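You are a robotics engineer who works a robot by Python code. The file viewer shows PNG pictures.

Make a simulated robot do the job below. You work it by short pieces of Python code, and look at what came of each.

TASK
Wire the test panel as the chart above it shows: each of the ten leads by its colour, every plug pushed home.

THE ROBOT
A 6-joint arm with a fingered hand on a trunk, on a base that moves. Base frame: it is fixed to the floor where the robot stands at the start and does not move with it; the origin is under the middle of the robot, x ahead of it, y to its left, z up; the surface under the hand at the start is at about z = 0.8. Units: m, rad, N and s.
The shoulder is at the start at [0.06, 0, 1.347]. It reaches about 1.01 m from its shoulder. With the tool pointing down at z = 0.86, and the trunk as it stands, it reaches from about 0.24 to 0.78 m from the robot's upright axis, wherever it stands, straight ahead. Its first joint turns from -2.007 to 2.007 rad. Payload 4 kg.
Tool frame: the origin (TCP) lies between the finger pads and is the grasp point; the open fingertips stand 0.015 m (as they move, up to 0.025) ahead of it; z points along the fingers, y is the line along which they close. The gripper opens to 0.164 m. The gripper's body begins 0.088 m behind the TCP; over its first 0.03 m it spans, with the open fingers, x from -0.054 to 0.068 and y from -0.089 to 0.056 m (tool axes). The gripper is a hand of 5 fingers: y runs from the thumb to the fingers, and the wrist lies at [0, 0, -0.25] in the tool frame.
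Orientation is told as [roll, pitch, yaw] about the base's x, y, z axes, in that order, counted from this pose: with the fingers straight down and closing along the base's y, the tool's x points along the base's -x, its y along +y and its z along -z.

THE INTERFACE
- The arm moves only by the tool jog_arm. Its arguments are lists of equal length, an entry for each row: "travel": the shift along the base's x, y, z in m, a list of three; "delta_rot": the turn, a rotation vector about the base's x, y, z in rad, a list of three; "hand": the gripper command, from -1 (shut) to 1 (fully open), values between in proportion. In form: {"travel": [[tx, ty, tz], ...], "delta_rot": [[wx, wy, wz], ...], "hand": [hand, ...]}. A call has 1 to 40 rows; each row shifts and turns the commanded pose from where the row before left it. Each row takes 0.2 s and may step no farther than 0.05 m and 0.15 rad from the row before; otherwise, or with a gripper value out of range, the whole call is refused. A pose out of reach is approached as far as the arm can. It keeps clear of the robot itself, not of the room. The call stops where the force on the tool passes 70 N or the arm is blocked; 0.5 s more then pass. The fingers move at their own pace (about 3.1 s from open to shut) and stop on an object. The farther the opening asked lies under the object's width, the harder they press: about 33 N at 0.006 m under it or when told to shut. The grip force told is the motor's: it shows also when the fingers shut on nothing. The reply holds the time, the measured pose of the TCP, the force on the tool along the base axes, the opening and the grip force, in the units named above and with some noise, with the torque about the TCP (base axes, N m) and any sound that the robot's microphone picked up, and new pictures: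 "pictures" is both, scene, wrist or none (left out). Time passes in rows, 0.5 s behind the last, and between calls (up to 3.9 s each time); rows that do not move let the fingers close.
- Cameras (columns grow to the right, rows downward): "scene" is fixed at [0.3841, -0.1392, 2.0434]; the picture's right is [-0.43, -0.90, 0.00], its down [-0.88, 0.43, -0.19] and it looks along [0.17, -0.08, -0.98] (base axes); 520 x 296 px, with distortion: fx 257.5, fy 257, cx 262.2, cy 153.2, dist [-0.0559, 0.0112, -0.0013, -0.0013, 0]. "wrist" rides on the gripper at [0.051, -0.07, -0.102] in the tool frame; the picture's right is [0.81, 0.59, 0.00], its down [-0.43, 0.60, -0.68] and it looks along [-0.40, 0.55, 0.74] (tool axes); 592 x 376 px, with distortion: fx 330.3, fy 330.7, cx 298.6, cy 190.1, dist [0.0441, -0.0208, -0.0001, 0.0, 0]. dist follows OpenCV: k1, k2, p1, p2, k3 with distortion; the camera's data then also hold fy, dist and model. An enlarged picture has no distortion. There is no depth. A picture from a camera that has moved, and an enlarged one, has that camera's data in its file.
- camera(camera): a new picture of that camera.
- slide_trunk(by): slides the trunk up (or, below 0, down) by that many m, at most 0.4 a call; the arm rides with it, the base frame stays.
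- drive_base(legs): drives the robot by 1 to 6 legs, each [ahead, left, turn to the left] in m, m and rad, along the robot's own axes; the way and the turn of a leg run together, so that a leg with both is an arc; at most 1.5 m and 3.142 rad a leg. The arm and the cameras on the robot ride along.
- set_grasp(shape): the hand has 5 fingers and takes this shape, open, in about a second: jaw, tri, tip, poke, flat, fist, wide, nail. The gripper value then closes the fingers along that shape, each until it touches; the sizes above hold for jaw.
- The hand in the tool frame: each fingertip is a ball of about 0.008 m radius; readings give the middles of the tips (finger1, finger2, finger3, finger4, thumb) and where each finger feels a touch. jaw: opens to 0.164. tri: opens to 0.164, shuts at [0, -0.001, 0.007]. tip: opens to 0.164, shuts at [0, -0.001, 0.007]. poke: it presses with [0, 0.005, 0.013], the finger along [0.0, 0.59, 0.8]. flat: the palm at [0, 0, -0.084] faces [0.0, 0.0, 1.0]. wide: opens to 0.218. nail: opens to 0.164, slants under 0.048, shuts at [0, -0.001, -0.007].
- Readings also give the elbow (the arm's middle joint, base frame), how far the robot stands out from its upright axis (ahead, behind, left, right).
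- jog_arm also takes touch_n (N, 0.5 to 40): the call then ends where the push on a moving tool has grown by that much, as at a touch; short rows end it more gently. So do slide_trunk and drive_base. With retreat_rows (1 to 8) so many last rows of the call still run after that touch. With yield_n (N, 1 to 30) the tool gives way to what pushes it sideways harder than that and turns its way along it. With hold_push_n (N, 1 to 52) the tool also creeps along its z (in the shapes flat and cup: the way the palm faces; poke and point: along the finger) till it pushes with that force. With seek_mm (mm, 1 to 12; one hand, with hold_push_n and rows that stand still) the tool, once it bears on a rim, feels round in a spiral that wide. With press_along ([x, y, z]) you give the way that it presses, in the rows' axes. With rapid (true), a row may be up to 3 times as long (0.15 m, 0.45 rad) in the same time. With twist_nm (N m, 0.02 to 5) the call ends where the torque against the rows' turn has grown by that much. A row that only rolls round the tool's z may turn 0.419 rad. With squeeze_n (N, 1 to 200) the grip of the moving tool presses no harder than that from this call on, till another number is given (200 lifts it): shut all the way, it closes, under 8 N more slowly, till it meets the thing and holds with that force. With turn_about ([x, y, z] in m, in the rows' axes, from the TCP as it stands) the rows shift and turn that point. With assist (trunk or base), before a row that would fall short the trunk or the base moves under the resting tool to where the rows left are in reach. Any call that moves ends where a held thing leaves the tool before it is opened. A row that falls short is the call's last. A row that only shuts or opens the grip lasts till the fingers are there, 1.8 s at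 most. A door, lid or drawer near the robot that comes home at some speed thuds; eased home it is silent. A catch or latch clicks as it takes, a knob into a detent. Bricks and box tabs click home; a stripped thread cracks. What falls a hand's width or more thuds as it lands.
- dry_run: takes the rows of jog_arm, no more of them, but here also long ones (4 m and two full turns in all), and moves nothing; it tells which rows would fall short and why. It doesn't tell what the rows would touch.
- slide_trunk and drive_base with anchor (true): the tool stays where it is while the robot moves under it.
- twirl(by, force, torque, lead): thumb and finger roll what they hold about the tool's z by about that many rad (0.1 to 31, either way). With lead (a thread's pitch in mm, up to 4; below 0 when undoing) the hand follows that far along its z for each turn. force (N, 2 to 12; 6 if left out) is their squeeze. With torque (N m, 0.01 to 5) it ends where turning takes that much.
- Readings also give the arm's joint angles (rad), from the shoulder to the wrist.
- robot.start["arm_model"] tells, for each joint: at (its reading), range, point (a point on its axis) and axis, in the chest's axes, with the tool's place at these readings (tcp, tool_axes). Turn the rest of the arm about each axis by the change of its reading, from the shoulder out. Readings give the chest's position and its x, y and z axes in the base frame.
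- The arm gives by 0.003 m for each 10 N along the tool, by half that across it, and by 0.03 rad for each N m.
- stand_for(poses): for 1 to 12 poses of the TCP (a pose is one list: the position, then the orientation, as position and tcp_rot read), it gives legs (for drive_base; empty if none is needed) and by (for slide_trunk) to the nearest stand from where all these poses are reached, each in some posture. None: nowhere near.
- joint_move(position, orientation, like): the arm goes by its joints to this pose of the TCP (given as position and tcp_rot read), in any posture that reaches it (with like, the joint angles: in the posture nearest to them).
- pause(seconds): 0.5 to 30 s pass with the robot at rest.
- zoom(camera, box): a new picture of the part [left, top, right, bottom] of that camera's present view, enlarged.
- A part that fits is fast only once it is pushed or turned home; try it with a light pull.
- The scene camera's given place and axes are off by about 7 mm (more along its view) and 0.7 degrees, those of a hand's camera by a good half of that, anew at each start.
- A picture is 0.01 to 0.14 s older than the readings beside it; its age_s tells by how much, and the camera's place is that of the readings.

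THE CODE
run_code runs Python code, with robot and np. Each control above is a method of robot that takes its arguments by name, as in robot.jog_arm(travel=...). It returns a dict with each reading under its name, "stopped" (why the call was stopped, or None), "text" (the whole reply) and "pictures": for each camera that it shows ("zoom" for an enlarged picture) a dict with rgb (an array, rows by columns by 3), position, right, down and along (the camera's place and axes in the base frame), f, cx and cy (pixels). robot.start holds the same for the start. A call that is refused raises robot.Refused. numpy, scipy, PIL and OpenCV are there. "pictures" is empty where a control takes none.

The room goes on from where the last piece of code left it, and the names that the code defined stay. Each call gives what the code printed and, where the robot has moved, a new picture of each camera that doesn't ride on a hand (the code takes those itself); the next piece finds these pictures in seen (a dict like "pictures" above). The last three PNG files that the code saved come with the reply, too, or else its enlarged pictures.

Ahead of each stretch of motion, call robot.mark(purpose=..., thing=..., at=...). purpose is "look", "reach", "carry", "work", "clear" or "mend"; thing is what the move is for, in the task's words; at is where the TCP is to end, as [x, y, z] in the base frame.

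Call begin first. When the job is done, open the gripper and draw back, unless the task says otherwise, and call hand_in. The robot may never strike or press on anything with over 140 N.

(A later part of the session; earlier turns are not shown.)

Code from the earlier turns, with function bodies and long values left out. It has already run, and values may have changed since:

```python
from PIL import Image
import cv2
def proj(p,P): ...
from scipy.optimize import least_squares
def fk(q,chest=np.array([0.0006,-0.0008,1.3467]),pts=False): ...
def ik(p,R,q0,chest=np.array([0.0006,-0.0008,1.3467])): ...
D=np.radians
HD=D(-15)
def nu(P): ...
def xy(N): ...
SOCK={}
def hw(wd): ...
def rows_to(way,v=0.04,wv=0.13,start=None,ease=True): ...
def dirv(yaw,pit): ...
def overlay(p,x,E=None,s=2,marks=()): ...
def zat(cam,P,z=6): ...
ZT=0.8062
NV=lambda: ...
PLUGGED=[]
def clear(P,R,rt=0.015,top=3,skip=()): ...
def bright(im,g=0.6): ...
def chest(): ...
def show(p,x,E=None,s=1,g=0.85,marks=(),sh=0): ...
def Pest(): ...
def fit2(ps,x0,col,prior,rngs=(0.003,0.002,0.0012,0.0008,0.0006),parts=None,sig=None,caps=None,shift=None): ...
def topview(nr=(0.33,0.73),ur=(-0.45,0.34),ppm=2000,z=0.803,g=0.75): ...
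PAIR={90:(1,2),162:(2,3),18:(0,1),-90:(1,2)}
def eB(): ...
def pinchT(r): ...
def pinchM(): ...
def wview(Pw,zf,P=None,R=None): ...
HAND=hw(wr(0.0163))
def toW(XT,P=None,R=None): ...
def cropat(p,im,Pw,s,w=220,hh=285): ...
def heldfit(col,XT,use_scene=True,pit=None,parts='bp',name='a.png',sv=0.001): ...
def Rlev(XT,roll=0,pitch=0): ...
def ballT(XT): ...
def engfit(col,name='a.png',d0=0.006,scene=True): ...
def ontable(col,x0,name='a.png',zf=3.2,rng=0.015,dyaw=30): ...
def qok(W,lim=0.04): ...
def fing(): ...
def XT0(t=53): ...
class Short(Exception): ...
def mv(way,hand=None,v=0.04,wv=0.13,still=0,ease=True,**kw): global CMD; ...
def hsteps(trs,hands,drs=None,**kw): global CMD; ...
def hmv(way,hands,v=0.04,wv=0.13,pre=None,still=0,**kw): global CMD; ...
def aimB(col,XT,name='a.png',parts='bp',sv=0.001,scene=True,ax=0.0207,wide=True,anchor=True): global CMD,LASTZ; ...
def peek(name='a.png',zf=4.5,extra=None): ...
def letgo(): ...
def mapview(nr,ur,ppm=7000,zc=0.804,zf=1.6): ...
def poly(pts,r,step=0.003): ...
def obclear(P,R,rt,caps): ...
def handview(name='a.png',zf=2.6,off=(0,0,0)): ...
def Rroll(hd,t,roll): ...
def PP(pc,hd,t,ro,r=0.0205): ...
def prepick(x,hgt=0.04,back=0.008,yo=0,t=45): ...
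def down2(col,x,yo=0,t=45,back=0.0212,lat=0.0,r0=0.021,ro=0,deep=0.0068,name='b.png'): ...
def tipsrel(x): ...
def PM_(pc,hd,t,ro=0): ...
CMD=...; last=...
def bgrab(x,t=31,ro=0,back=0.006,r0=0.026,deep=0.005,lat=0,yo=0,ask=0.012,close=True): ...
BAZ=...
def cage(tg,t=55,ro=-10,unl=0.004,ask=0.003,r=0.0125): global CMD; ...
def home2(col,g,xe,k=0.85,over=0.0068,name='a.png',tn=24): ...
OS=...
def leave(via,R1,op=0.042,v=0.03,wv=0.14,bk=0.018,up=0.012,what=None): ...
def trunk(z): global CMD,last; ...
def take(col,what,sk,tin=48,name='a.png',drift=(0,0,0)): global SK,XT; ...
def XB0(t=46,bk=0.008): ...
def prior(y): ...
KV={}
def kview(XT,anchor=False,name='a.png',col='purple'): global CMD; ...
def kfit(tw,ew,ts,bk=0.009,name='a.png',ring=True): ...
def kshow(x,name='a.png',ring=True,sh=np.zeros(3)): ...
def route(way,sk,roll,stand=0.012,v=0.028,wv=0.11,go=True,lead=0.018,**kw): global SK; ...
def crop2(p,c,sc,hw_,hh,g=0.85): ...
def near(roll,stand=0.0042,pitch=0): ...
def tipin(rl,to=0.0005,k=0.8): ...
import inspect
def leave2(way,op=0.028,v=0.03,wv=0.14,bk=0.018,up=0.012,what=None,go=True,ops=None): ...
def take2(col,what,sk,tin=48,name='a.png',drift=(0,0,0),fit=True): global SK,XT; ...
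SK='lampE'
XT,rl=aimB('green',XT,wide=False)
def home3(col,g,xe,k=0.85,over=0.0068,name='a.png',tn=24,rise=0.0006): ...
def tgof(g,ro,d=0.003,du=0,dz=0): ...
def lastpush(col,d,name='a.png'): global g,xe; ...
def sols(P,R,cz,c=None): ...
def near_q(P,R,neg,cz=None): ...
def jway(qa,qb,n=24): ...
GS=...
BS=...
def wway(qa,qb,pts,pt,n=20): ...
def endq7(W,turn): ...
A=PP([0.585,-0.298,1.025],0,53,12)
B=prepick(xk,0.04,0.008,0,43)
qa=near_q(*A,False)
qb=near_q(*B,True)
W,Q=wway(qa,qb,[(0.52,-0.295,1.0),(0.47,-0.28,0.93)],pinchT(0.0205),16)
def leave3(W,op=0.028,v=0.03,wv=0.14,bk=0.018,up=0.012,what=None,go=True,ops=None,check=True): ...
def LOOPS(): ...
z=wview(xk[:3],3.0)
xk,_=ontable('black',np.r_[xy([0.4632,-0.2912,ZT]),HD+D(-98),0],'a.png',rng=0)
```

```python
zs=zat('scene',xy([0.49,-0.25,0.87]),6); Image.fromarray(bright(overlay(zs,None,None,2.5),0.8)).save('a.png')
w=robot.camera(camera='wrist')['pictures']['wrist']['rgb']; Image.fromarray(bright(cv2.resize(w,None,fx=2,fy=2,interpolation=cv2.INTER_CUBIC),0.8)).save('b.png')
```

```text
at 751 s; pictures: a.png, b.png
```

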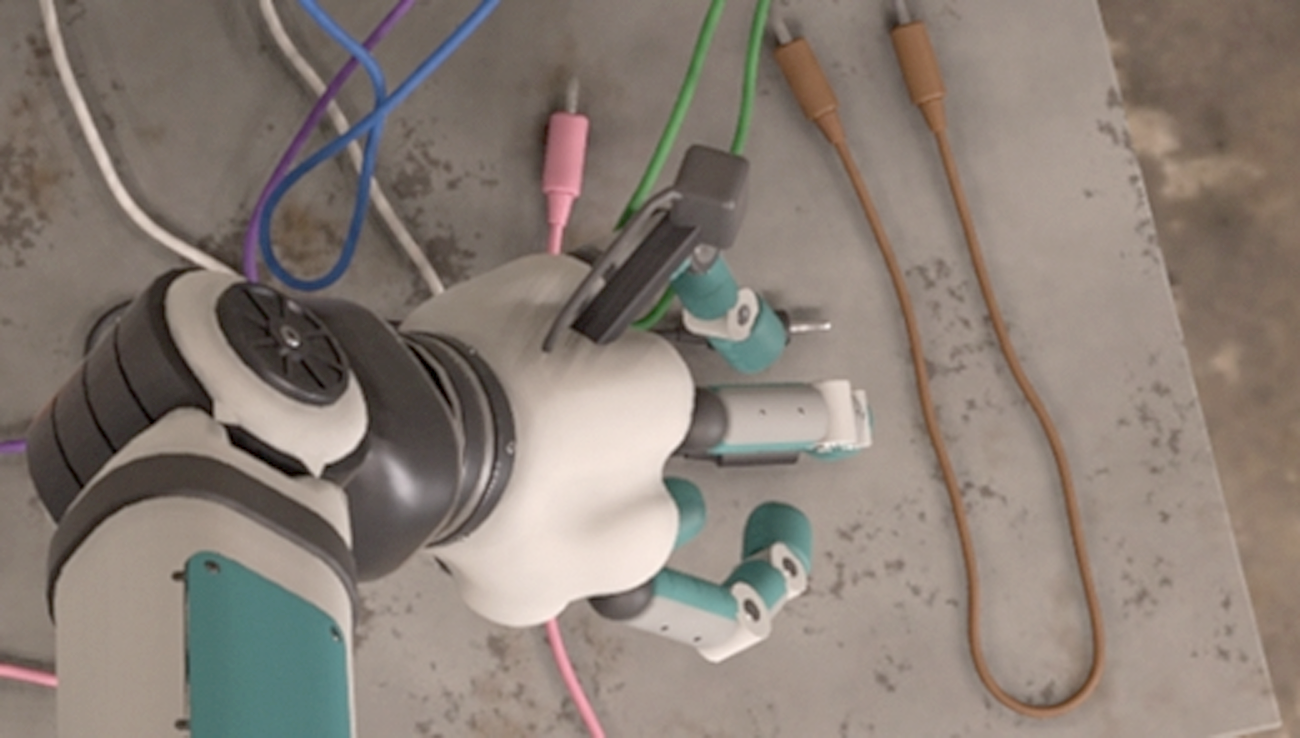

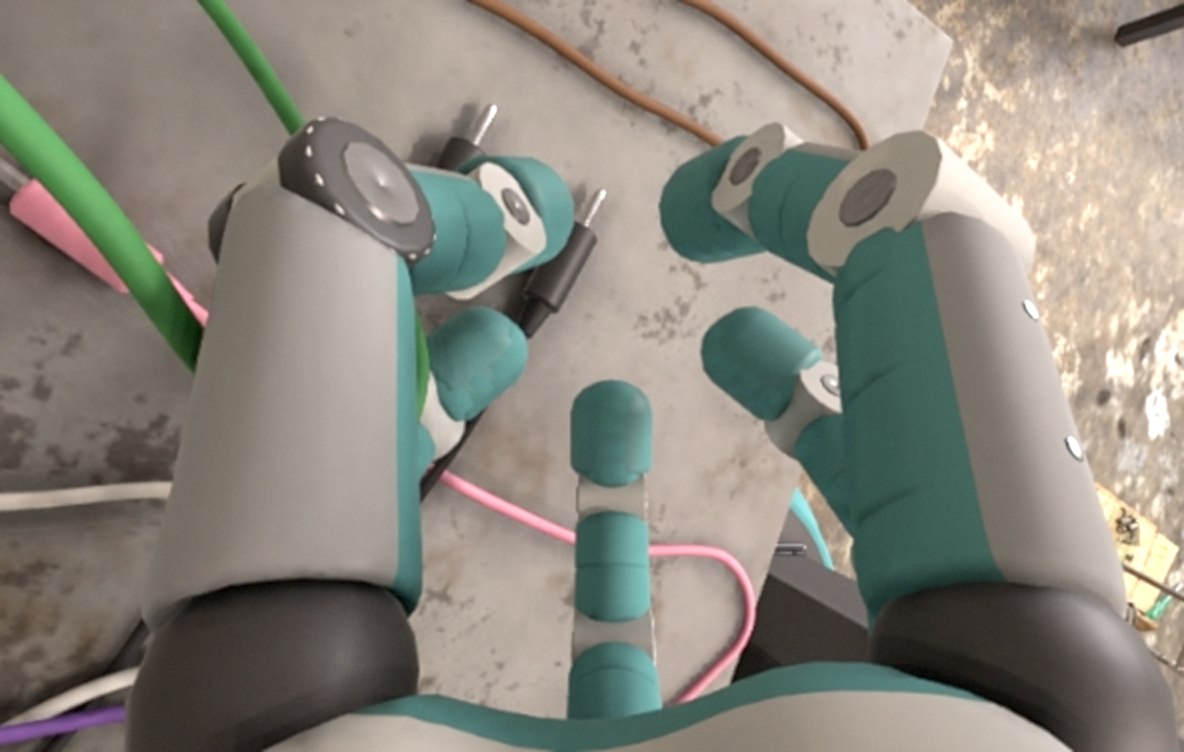

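```python
ok,xk2=down2('black',xk,t=43,back=0.0205,deep=0.0088,lat=-0.0002); tipsrel(xk2)
```

```text
t 753.7 nu [ 0.466  -0.2765  0.8214] F [-1.   1.9  9.9] stop None []
r [20.9 20.5 19.1 16.9 21. ] z [6.8 7.3 5.9 4.6 6.8] pair gap 24.4 w 0.025 g 0.1 touch(fwd,left,up) 3:[ -0.7 -10.6  -9.6] 4:[-0.9 11.5 -9.4]
black nu [ 0.4639 -0.2905  0.8064] d [0.6 1.  0.2] yaw -98.3 pitch -1.0 [30] 0.57 [0.2 0.1 0.4 0.7 1.7]
rel [-20.3  -0.8   2.1] Fz 9.9
1 [ 5.3 -0.5 24.4] z 830.7
2 [ -4.7 -19.3  13.8] z 820.3
3 [-20.2 -13.    0.9] z 807.6
4 [-20.4  11.3   2.7] z 809.5
5 [-5.4 20.3 14.3] z 820.8
at 754 s; pictures: scene, b.png
```

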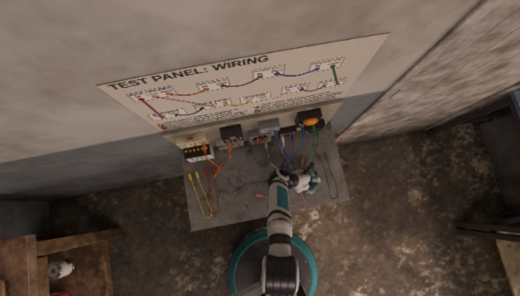

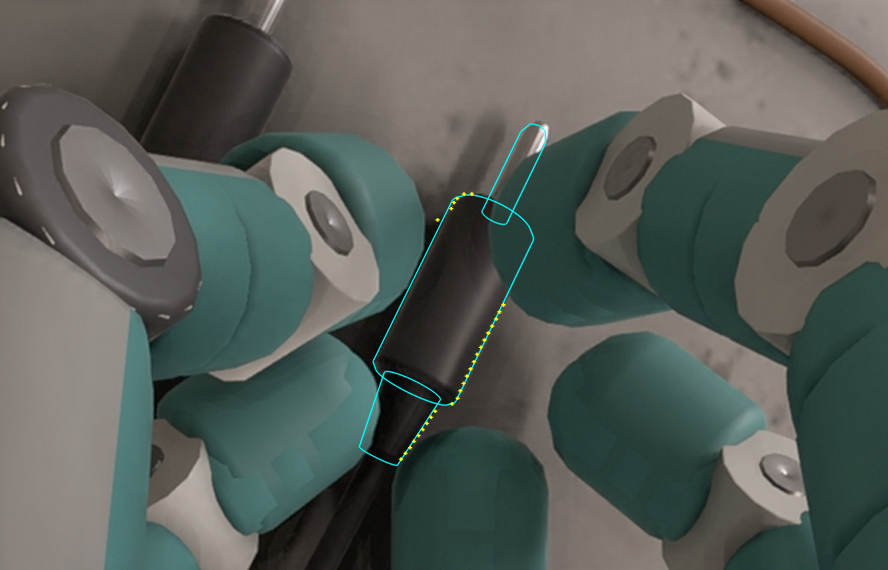

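```python
def held():
    t=last.get('touch'); i,j=PAIR[BAZ]; ok=bool(t and (t[i] is not None or t[j] is not None) and last['grasp_force']>4)
    if not ok: print('NO HOLD')
    return ok
def take2(col,what,sk,tin=48,name='a.png',drift=(0,0,0),fit=True):
    global XT,SK
    hsteps([[0,0,-0.002],[0,0,0],[0,0,0]],[hw(0.0066)]*3,squeeze_n=8); fing()
    if last['grasp_force']<6: hsteps([[0,0,0]],[hw(0.003)],squeeze_n=8); fing()
    t=np.array(last['fingertips']); i,j=PAIR[BAZ]
    if np.linalg.norm(t[i]-t[j])<0.0140 or not held(): handview(name); return False
    SK=sk; robot.mark(purpose='carry',thing=what,at=(SOCK[sk]-NV()*0.05).tolist())
    d=xy(np.array(drift,float)); hsteps([[0,0,0.0021],[0,0,0.0022],[0,0,0.003],d*0.3+[0,0,0.004],d*0.4+[0,0,0.005],d*0.3+[0,0,0.003]],[HAND]*3+[hw(0.003)]*3,squeeze_n=8); fing(); ok=held()
    if fit: XT=heldfit(col,XT0(tin),True,name=name); print('in-hand pitch',round(np.degrees(np.arcsin(XT[5])),1))
    return ok
ok=take2('black','black plug to regulator E','regE',drift=(-0.006,0.002,0))
```

```text
t 754.8 nu [ 0.4648 -0.2783  0.8174] F [0.2 1.9 5.8] stop None []
r [10.7 11.8 11.3 11.3 10.8] z [4.1 4.9 5.5 4.8 5.3] pair gap 16.6 w 0.0114 g 8.5 touch(fwd,left,up) 3:[ 2.3 -5.   0.2] 4:[1.7 6.2 0.5]
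t 756.5 nu [ 0.4583 -0.2762  0.8347] F [ 0.6 -0.4 -0.5] stop None []
r [10.6 11.3 10.5 11.3 10.8] z [5.3 6.7 5.6 4.8 5.3] pair gap 15.9 w 0.0108 g 7.8 touch(fwd,left,up) 3:[ 2.1 -5.4  0.5] 4:[1.5 5.6 1.2]
held: yaw -98.7 pitch -4.8 pinch [-19.    0.1   0.6] [35, 30] 0.71 [0.3 0.2 0.7 0.4 0.9] [-1.4 -0.7  0.1]
in-hand pitch 48.0
at 757 s; pictures: scene, a.png
```

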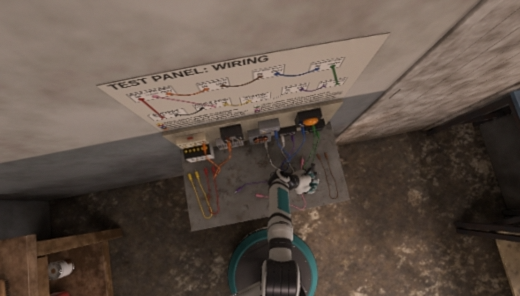

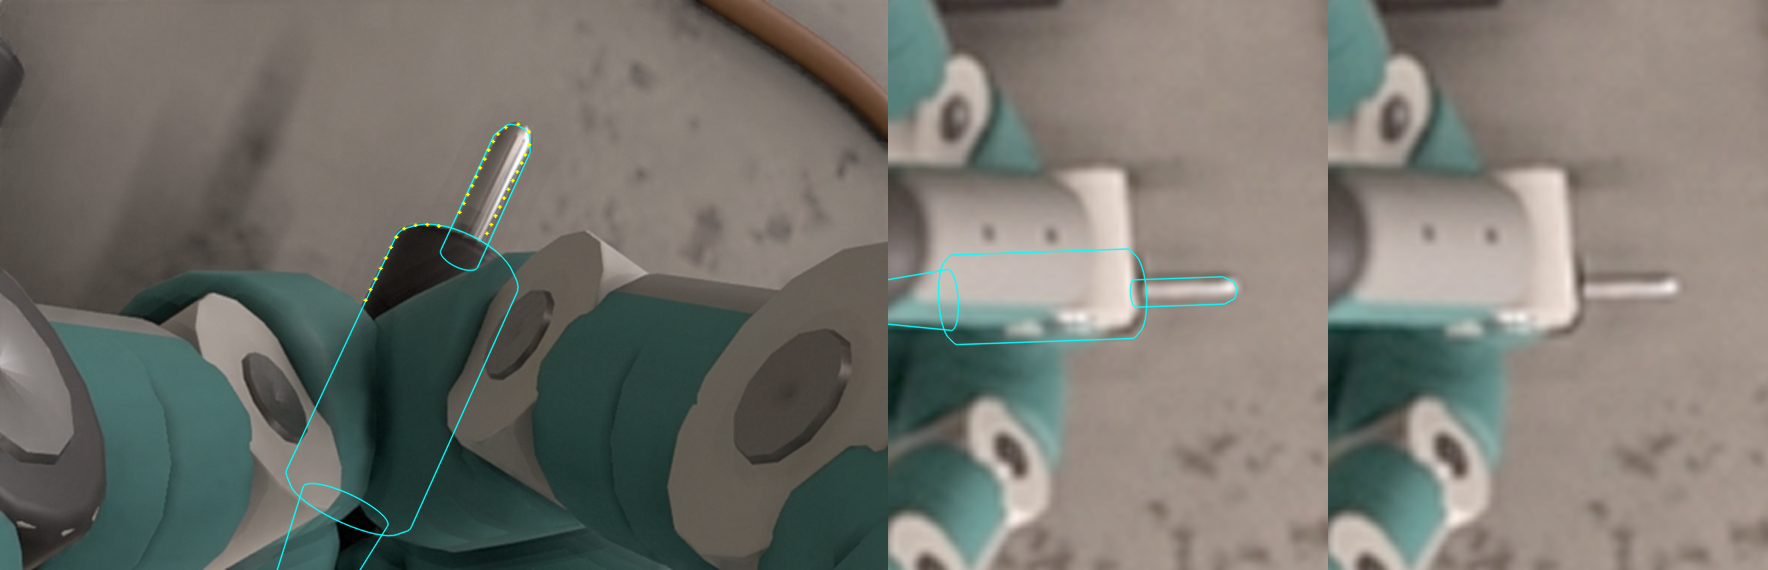

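```python
GS=poly([(0.652,-0.294,1.001),(0.62,-0.292,0.985),(0.585,-0.285,0.955),(0.55,-0.272,0.915),(0.515,-0.25,0.88),(0.497,-0.253,0.862),(0.52,-0.272,0.85),(0.57,-0.30,0.845),(0.62,-0.33,0.852),(0.652,-0.343,0.856)],0.002)
print(np.round(nu(np.array([c for c,r in OS]))[::10],3))
for ro in (30,40,50,60,70):
    Ri=Rlev(XT,D(ro)); tg=SOCK['regE']+NV()*0.005-Ri@ballT(XT); R=Rroll(0,55,ro); P=SOCK['regE']+xy(tgof(-0.001,ro))-R@pinchT(0.0125)
    print(ro,clear(tg,Ri,0.012,2),obclear(tg,Ri,0.012,OS),'|',clear(P,R,0.0115,2),obclear(P,R,0.012,OS))
def route2(mid,pts,sk,roll,stand=0.013,neg=False,go=True,v=0.028,wv=0.12,lead=0.02,n=20,first=()):
    """first: plain way points; then a stretch with even wrist joints through pts to the pose mid; then to the socket"""
    global SK
    SK=sk; Ri=Rlev(XT,D(roll)); tg=SOCK[SK]-NV()*stand-Ri@ballT(XT); W0=[PM_(*w) for w in first]; q=np.array(last['joint angles'])
    for P,R in rows_to(W0,0.02,0.1,start=CMD)[2] if W0 else [CMD]: q,e=ik(P,R,q,chest())
    M=PM_(*mid); qb=near_q(*M,neg); W1,Q=wway(q,qb,pts,pinchM(),n); W=W0+W1+[(tg-NV()*lead,Ri),(tg,Ri)]; ps=rows_to(W,0.015,0.1,start=CMD)[2]
    print('clear',min(clear(P,R,0.012,1)[0] for P,R in ps[2:]),[(k,min(obclear(P,R,0.012,S) for P,R in ps[3:])) for k,S in LOOPS().items()],'q',np.round(Q.min(0),2),np.round(Q.max(0),2))
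    if not go:
        for P,R in rows_to(W,v,wv,start=CMD)[2][::2]: x=toW(XT,P,R); print(np.round(nu(x[:3]),3),np.round(np.degrees([x[3]-HD,x[4]])))
        print(len(rows_to(W,v,wv,start=CMD)[0]),np.round(near_q(tg,Ri,neg),2)); return False
    mv(W,v=v,wv=wv); fing(); return not last['stopped'] and held()
args=(([0.565,0.06,0.885],8,48,52),[(0.44,-0.12,0.945),(0.50,-0.01,0.93)],'regE',60)
route2(*args,first=[([0.435,-0.255,0.865],-92,45,0)],go=False)
```

```text
[[0.645 0.063 1.   ]
 [0.618 0.068 0.994]
 [0.607 0.086 0.974]
 [0.604 0.105 0.951]
 [0.599 0.125 0.93 ]
 [0.582 0.14  0.91 ]
 [0.565 0.156 0.892]
 [0.562 0.161 0.874]
 [0.578 0.145 0.886]
 [0.585 0.132 0.911]
 [0.597 0.128 0.939]
 [0.608 0.135 0.966]
 [0.621 0.147 0.99 ]
 [0.639 0.158 1.009]]
30 [(5.3, 'plug_keyI', 'cam'), (7.7, 'fins', 'f1.1')] (-7.8, 'cam') | [(6.6, 'fins', 'f1.1'), (10.0, 'reg', 'f1.0')] (-9.2, 'cam')
40 [(2.1, 'plug_keyI', 'cam'), (9.5, 'fins', 'f1.1')] (-12.9, 'cam') | [(8.9, 'fins', 'f1.1'), (10.0, 'reg', 'f1.0')] (-11.8, 'cam')
50 [(12.2, 'fins', 'f1.1'), (13.6, 'plug_keyI', 'cam')] (11.6, 'cam') | [(10.0, 'reg', 'f1.0'), (12.1, 'fins', 'f1.1')] (11.0, 'cam')
60 [(14.9, 'reg', 'f1.1'), (15.3, 'fins', 'f1.2')] (20.4, 'f4.2') | [(10.0, 'reg', 'f1.0'), (16.0, 'fins', 'f5.1')] (19.1, 'f4.2')
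70 [(14.9, 'reg', 'f1.1'), (20.5, 'fins', 'f5.1')] (23.4, 'f4.2') | [(10.0, 'reg', 'f1.0'), (16.7, 'fins', 'f5.1')] (22.4, 'f4.2')
clear (26.5, 'table', 'f3.2') [('BS', (69.8, 'f4.2')), ('OS', (16.1, 'f4.2')), ('GS', (31.2, 'f5.1'))] q [ 0.44 -0.15  0.    2.11  1.82 -0.81  0.35] [0.53 0.48 0.   2.49 2.04 0.94 0.92]
[ 0.45  -0.288  0.834] [-97.  -4.]
[ 0.436 -0.262  0.87 ] [-89.  -5.]
[ 0.441 -0.225  0.89 ] [-77.  -9.]
[ 0.446 -0.187  0.911] [-65. -11.]
[ 0.451 -0.146  0.934] [-52. -10.]
[ 0.471 -0.101  0.937] [-40. -10.]
[ 0.497 -0.054  0.931] [-27.  -9.]
[ 0.524 -0.008  0.923] [-14.  -8.]
[0.557 0.03  0.902] [-2. -5.]
[0.587 0.066 0.882] [ 7. -0.]
[0.626 0.098 0.862] [ 1. -0.]
[0.653 0.104 0.858] [ 0. -0.]
23 [0.39 0.66 0.   2.   2.13 0.93 0.33]
at 757 s; pictures: none, as the robot has not moved
```

```python
ok=route2(*args,first=[([0.435,-0.255,0.865],-92,45,0)]); print(last['joint angles'])
if ok: XT,rl=aimB('black',XT)
Image.fromarray(topview()).save('b.png')
```

```text
clear (26.5, 'table', 'f3.2') [('BS', (69.8, 'f4.2')), ('OS', (16.1, 'f4.2')), ('GS', (31.2, 'f5.1'))] q [ 0.44 -0.15  0.    2.11  1.82 -0.81  0.35] [0.53 0.48 0.   2.49 2.04 0.94 0.92]
t 763.7 nu [0.6364 0.0963 0.8629] err [ 1.   0.1 -0.2] F [ 0.8  0.3 -0.5] stop None []
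r [10.6 11.3 10.5 11.3 10.8] z [5.3 6.7 5.6 4.8 5.3] pair gap 15.9 w 0.0108 g 7.7 touch(fwd,left,up) 3:[ 3.1 -6.4 -0.6] 4:[1.5 4.2 0.1]
[0.387, 0.653, 0.0, 2.004, 2.133, 0.929, 0.332]
cands [(np.float64(33.3), [3.2, -3.0]), (np.float64(33.2), [3.4, -3.3]), (np.float64(32.5), [-1.5, 3.5]), (np.float64(32.4), [-1.4, 3.5]), (np.float64(18.3), [-7.6, 11.2])]
ring [-0.3 -0.4 -0.5] 96 scene [-0.1  0.1 -0. ] 0.94 | ball rel [-10.4   0.8   0.4] yaw -3.7 pitch 5.2 pinch [-20.5  -3.7   4.6] [39, 55] 0.33 [0.2 0.2 0.3 0.6 0.8] sh [0.1 0.2 0. ]
at 769 s; pictures: scene, a.png, b.png
```

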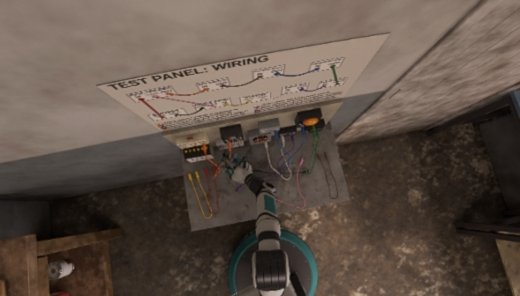

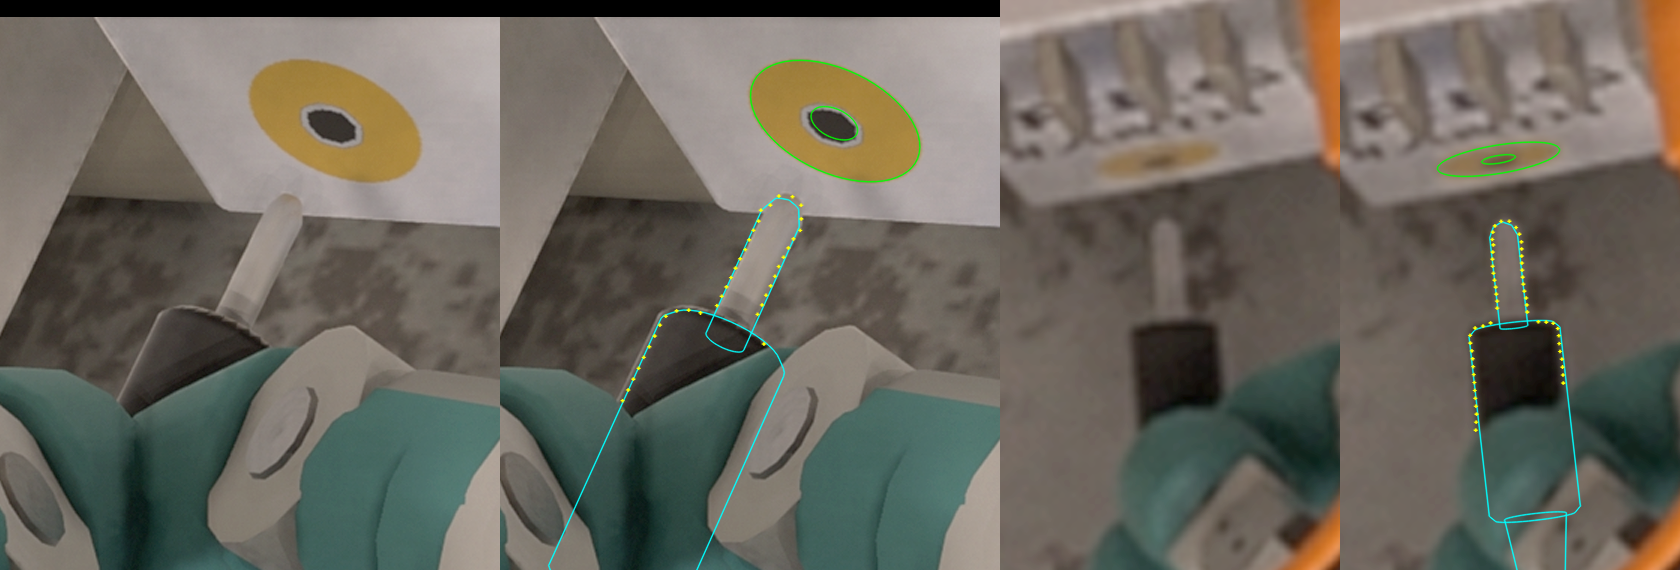

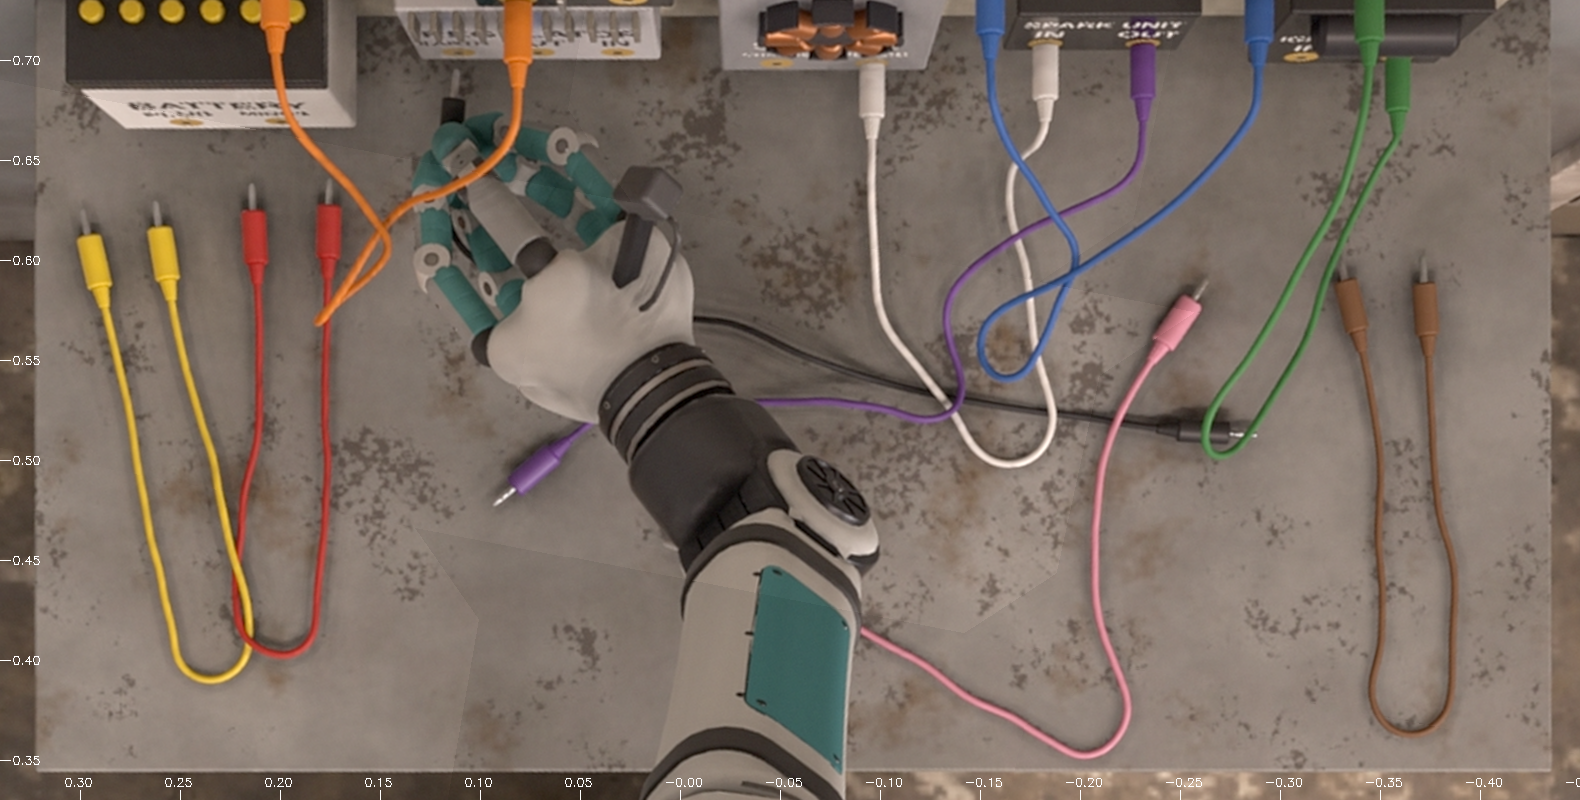

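```python
x=toW(XT); zs=zat('scene',x[:3],6); sc=10
im=show(zs,x,None,sc,0.75); t=np.linspace(0,6.283,40)
for i,tp in enumerate(last['fingertips']):
    C=CMD[0]+CMD[1]@np.array(tp); pts=proj(zs,C+0.008*(np.cos(t)[:,None]*zs['right']+np.sin(t)[:,None]*zs['down']))
    cv2.polylines(im,[np.round((pts+0.5)*sc*8).astype(np.int32)],True,(255,255,0),1,cv2.LINE_AA,3)
Image.fromarray(np.hstack([cropat(zs,bright(overlay(zs,None,None,sc),0.75),x[:3],sc,400,450),cropat(zs,im,x[:3],sc,400,450)])).save('a.png')
z=wview(x[:3]-dirv(*x[3:5])*0.01,2.2); Image.fromarray(np.hstack([bright(overlay(z,None,None,1.5),0.7),show(z,x,None,1.5,0.7)])).save('b.png')
print(nu(z['along']),nu(x[:3]-z['position'])/np.linalg.norm(x[:3]-z['position']), nu(CMD[0]),nu(Pest()[0]),nu(np.array(last['position'])))
```

```text
[ 0.1825  0.58   -0.7939] [ 0.3522  0.5775 -0.7365] [0.6361 0.0966 0.8636] [0.6367 0.0971 0.8626] [0.636  0.0964 0.8635]
at 774 s; pictures: a.png, b.png
```

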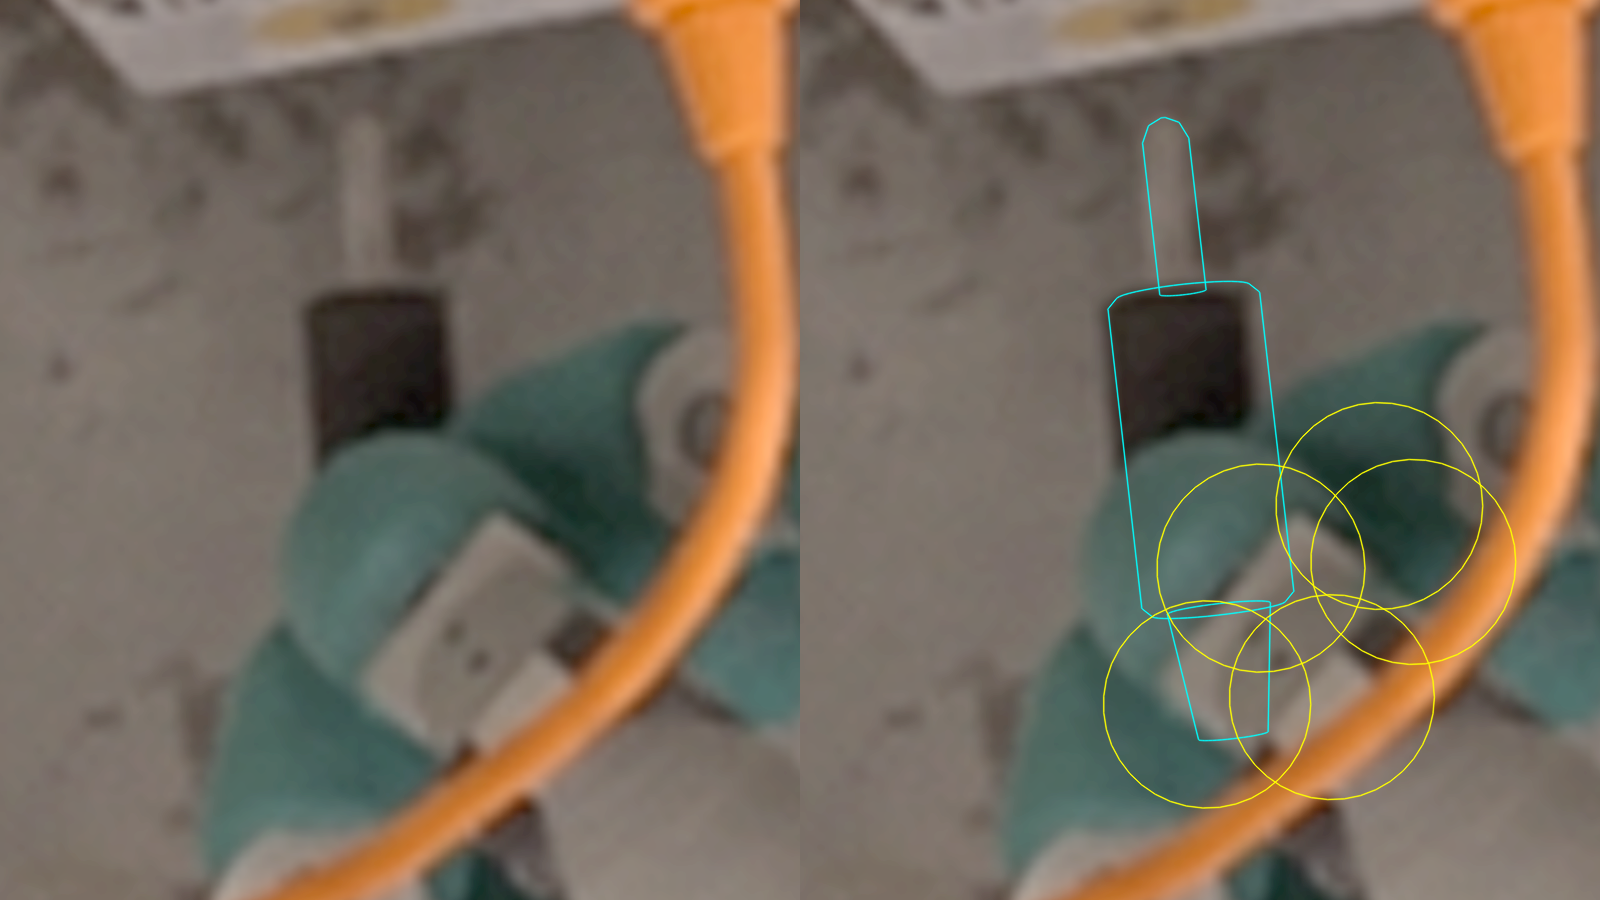

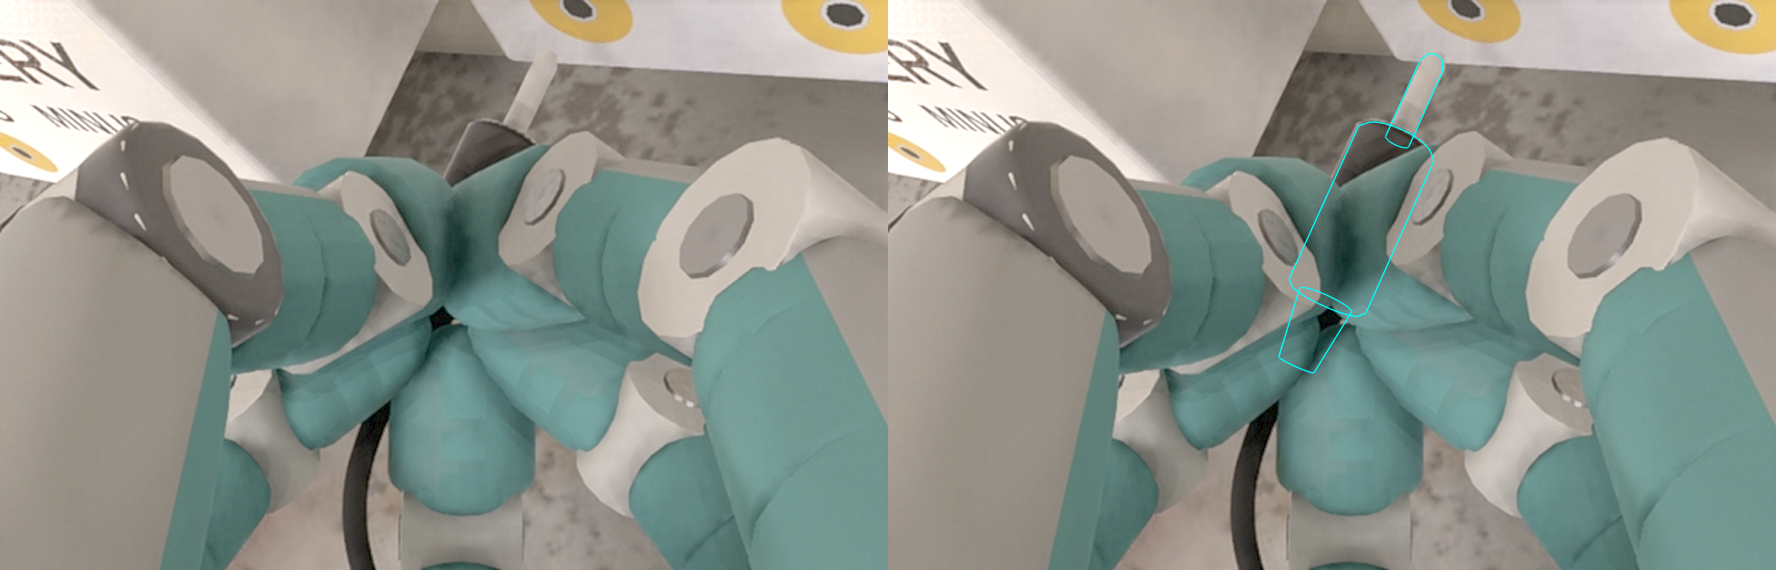

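```python
Ri=Rlev(XT,D(60)); tg=SOCK[SK]+NV()*0.005-Ri@ballT(XT); print(clear(tg,Ri,0.012,3),obclear(tg,Ri,0.012,OS),np.degrees(np.arcsin(XT[5])))
robot.mark(purpose='work',thing='black plug into regulator E',at=(CMD[0]+NV()*0.024).tolist())
near(60,stand=0.0045); XT,rl=aimB('black',XT,wide=False,sv=0.002)
```

```text
[(8.9, 'fins', 'f1.2'), (12.7, 'reg', 'f1.1'), (26.0, 'key', 'cam')] (21.0, 'f4.2') 42.17991175832969
t 774.5 nu [0.6442 0.0939 0.8669] err [ 0.9  0.9 -0.3] F [-0.4 -0.5 -0.6] stop None []
r [10.6 11.3 10.5 11.3 10.8] z [5.3 6.7 5.6 4.8 5.3] pair gap 15.9 w 0.0108 g 8.0 touch(fwd,left,up) 4:[2.7 5.  0.3]
cands [(np.float64(33.7), [6.9, -8.8])]
ring [-0.2 -0.6 -0.6] 87 scene [-0.2  0.1 -0. ] 0.91 | ball rel [-4.1  1.9 -1.1] yaw 2.9 pitch -4.6 pinch [-20.9  -2.3   2.5] [36, 49] 0.5 [0.2 0.2 0.3 0.6 0.8] sh [0.  0.1 0. ]
at 775 s; pictures: scene, a.png
```

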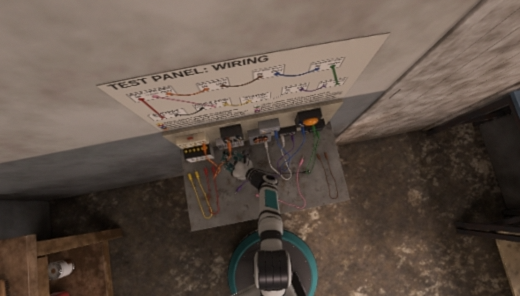

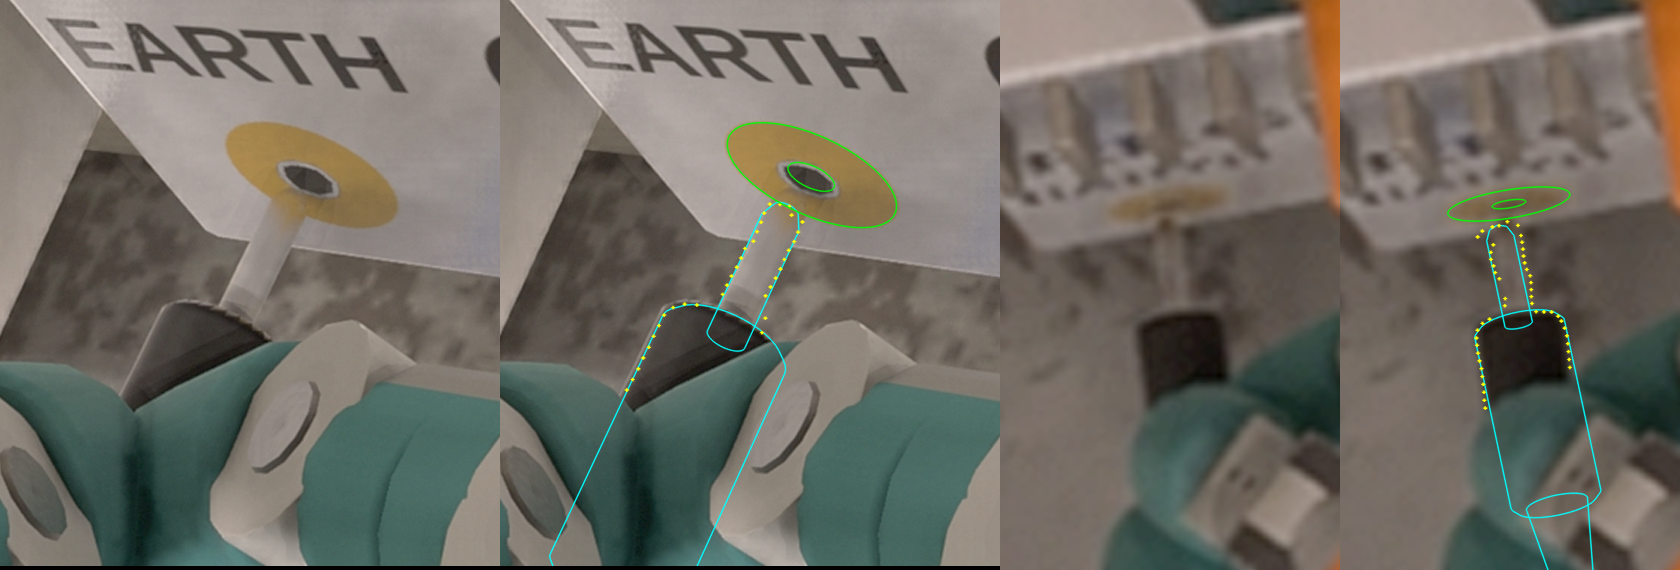

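```python
print(SK,PLUGGED,last['time_s'],nu(CMD[0])); fing()
kview(XT,True,'a.png','black')
```

```text
regE ['coilE', 'spaI', 'lampI', 'flaO', 'keyI', 'fusO', 'staP', 'spaO', 'lampE'] 774.5 [0.6439 0.094  0.8676]
r [10.6 11.3 10.5 11.3 10.8] z [5.3 6.7 5.6 4.8 5.3] pair gap 15.9 w 0.0108 g 8.0 touch(fwd,left,up) 4:[2.7 5.  0.3]
ring [0.1 0.3 0.3] 89 scene [-0.2  0.1 -0. ] 0.9
at 777 s; pictures: a.png
```

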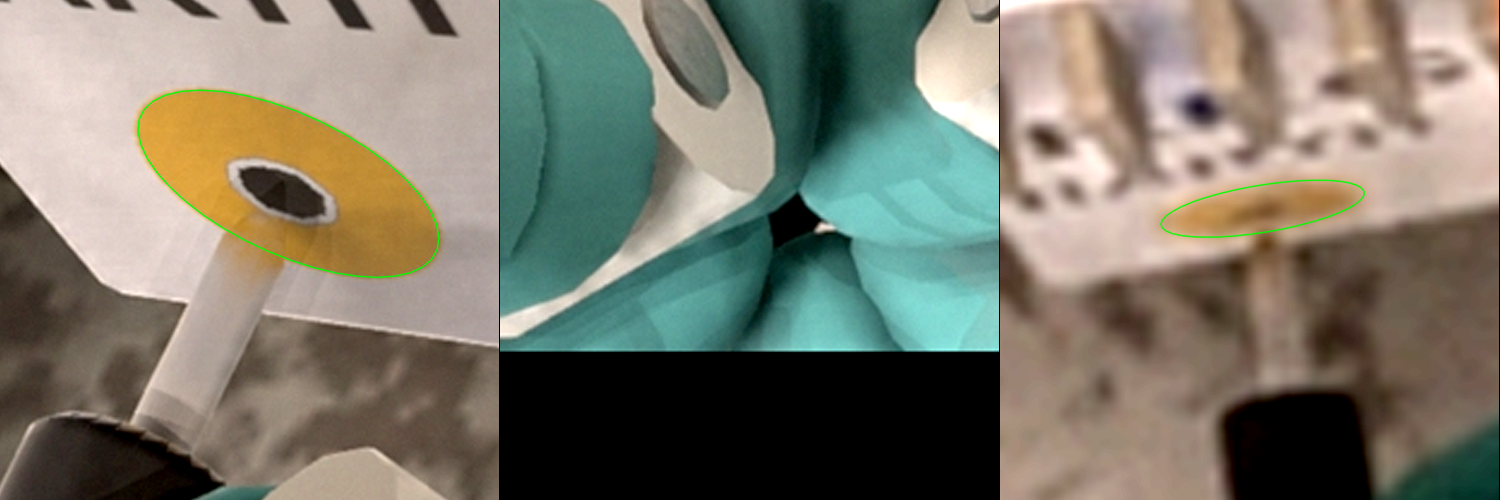

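```python
KV['Pm']=KV['Pm']+CMD[1]@eB()*0.0+xy([0,0.0022,-0.0022])
XT2=kfit((256,243),None,(1270,255),bk=0.0205)
```

```text
ball rel [-3.6 -0.2  0.7] yaw 0.8 pitch -2.3 pinch [-21.  -0.   0.] t_in 44.0 res [-0.3  0.4  0.2 -0.9  0.   0.  -0.2  0.  -0.5  0.4 -0.1]
at 777 s; pictures: a.png
```

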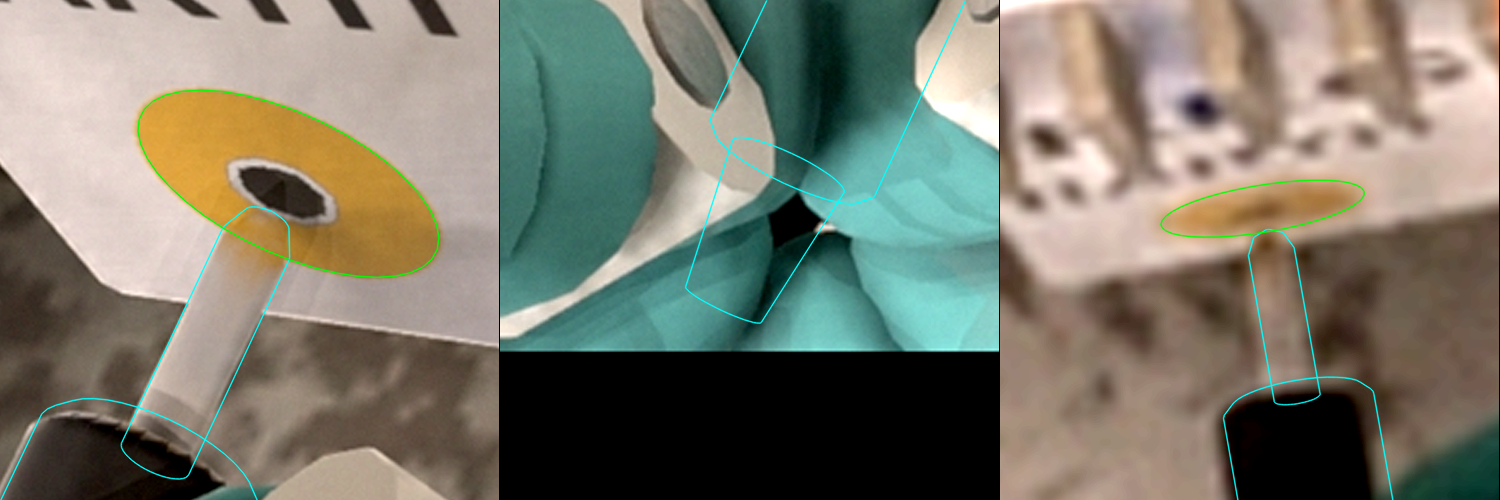

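```python
XT=XT2; tipin(np.array([-0.0042,0.0003,0.0001]),to=0.0003,k=1.0); peek('a.png'); print(nu(np.array(last['contact_force'])))
```

```text
t 779.9 nu [0.6473 0.0939 0.8658] err [-0.9  0.5 -1.4] F [-0.3  0.2 -1. ] stop None []
r [10.6 11.3 10.5 11.3 10.8] z [5.3 6.7 5.6 4.8 5.3] pair gap 15.9 w 0.0108 g 7.4 touch(fwd,left,up) 4:[ 2.7  4.9 -0.7]
[-0.2682  0.2409 -1.    ]
at 780 s; pictures: scene, a.png
```

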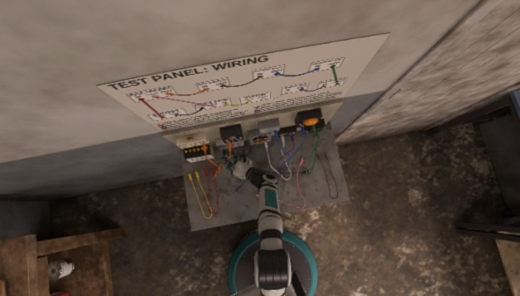

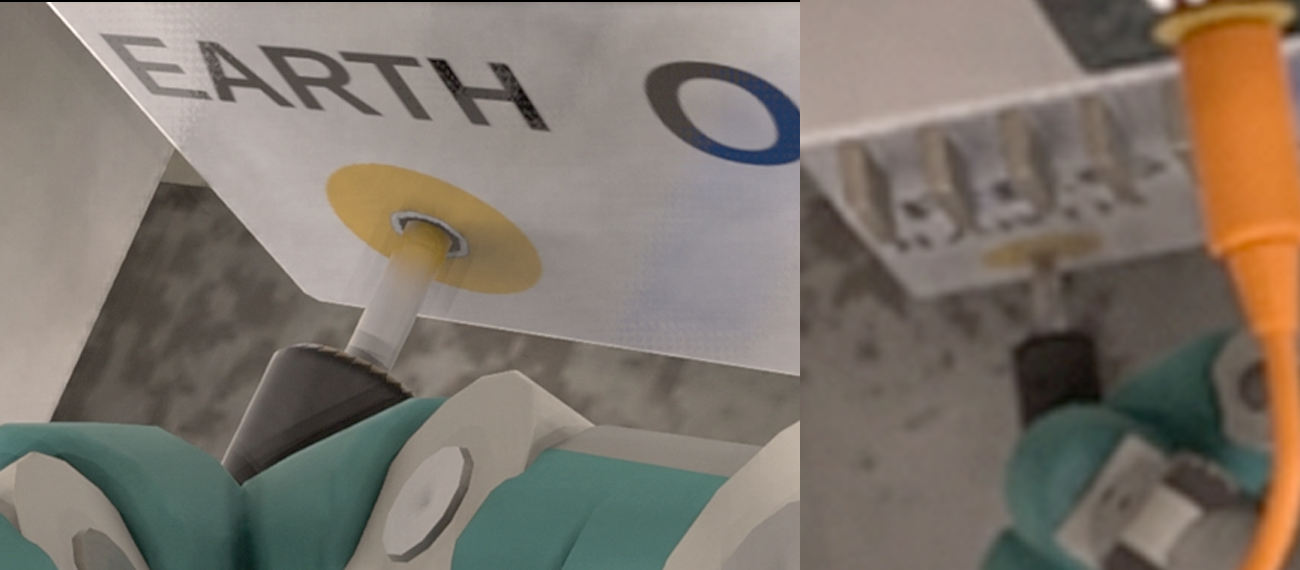

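```python
mv([(CMD[0]+NV()*0.0068,CMD[1])],v=0.0023,ease=False); fing()
g,xe=engfit('black','a.png',0.007)
```

```text
t 783.0 nu [0.654  0.0927 0.8672] err [-0.7 -0.9  0.6] F [-3.3 -0.2 -0.1] stop None []
r [10.6 10.  10.5 11.3 10.8] z [5.3 6.3 5.6 4.8 5.3] pair gap 15.9 w 0.0108 g 7.6 touch(fwd,left,up) 3:[ 1.7 -5.4 -1.6] 4:[ 2.2  5.1 -1.5]
gap 6.4 yaw -1.9 pitch -0.4 pinch rel [-39.1  -3.4   5. ] ring [ 0.2 -0.6 -0.3] 67 [11, 23] [0.3 0.3 0.5 1.3 1.5]
at 783 s; pictures: scene, a.png
```

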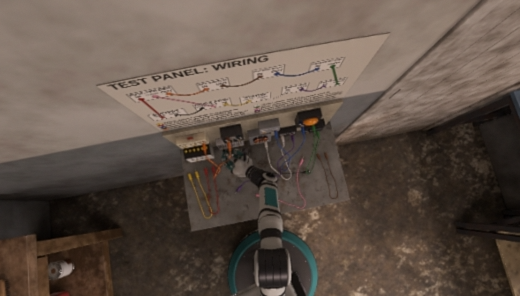

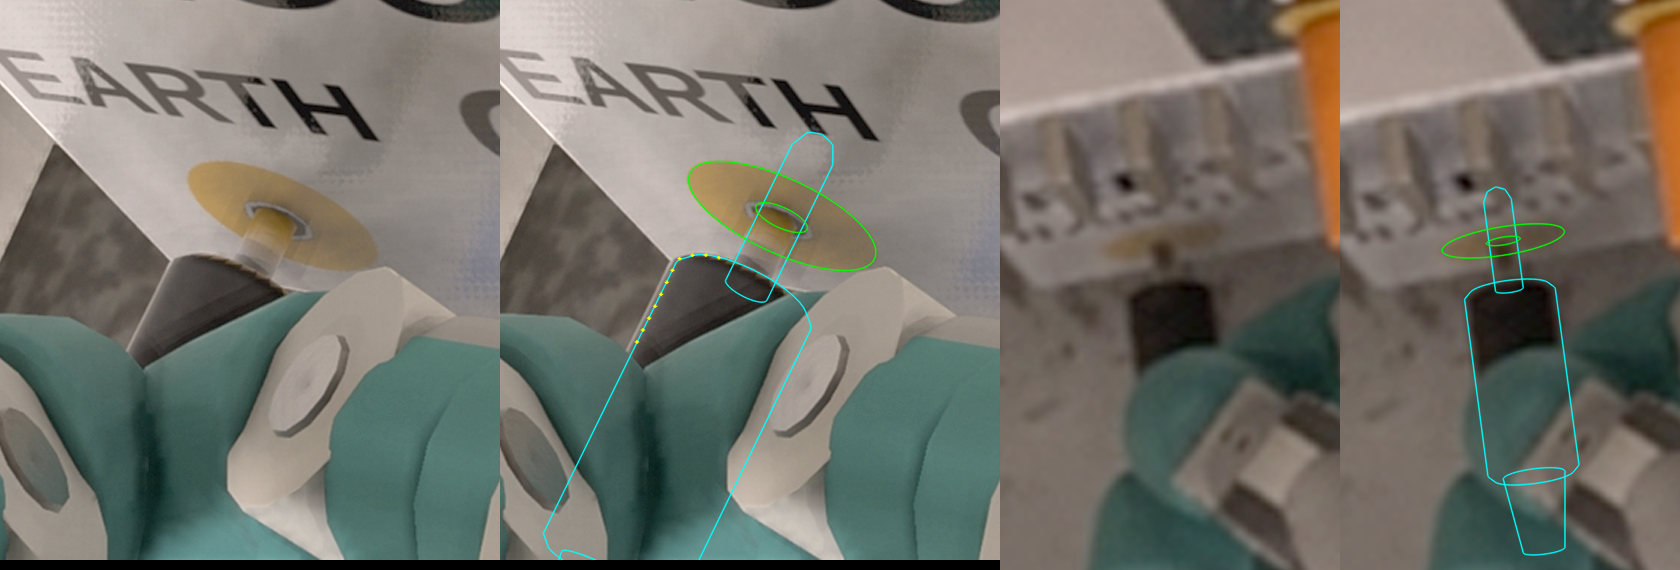

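```python
tg=np.array([-0.0390,0.0002,0.0014]); R=Rroll(0,55,60); P=SOCK[SK]+xy(tg)-R@pinchT(0.0125); print(clear(P,R,0.0175,2),obclear(P,R,0.0175,OS))
ok=cage(tg,t=55,ro=60)
g,xe=engfit('black','a.png',0.0065)
```

```text
[(14.1, 'reg', 'f1.0'), (16.7, 'fins', 'f1.1')] (13.8, 'f4.2')
t 788.6 nu [0.6508 0.0916 0.8644] F [-0.8 -0.2 -0.1] stop None []
r [ 8.2  8.8 14.4 13.8  5.7] z [10.  11.2  7.4  6.6  8.2] pair gap 16.4 w 0.0 g 5.1 touch(fwd,left,up) 4:[2.5 4.7 0.8]
gap 4.5 yaw -2.0 pitch 2.2 pinch rel [-40.5  -0.    1.2] ring [-0.4 -0.9 -1. ] 76 [7, 30] [0.3 0.2 0.4 1.  1.7]
at 789 s; pictures: scene, a.png
```

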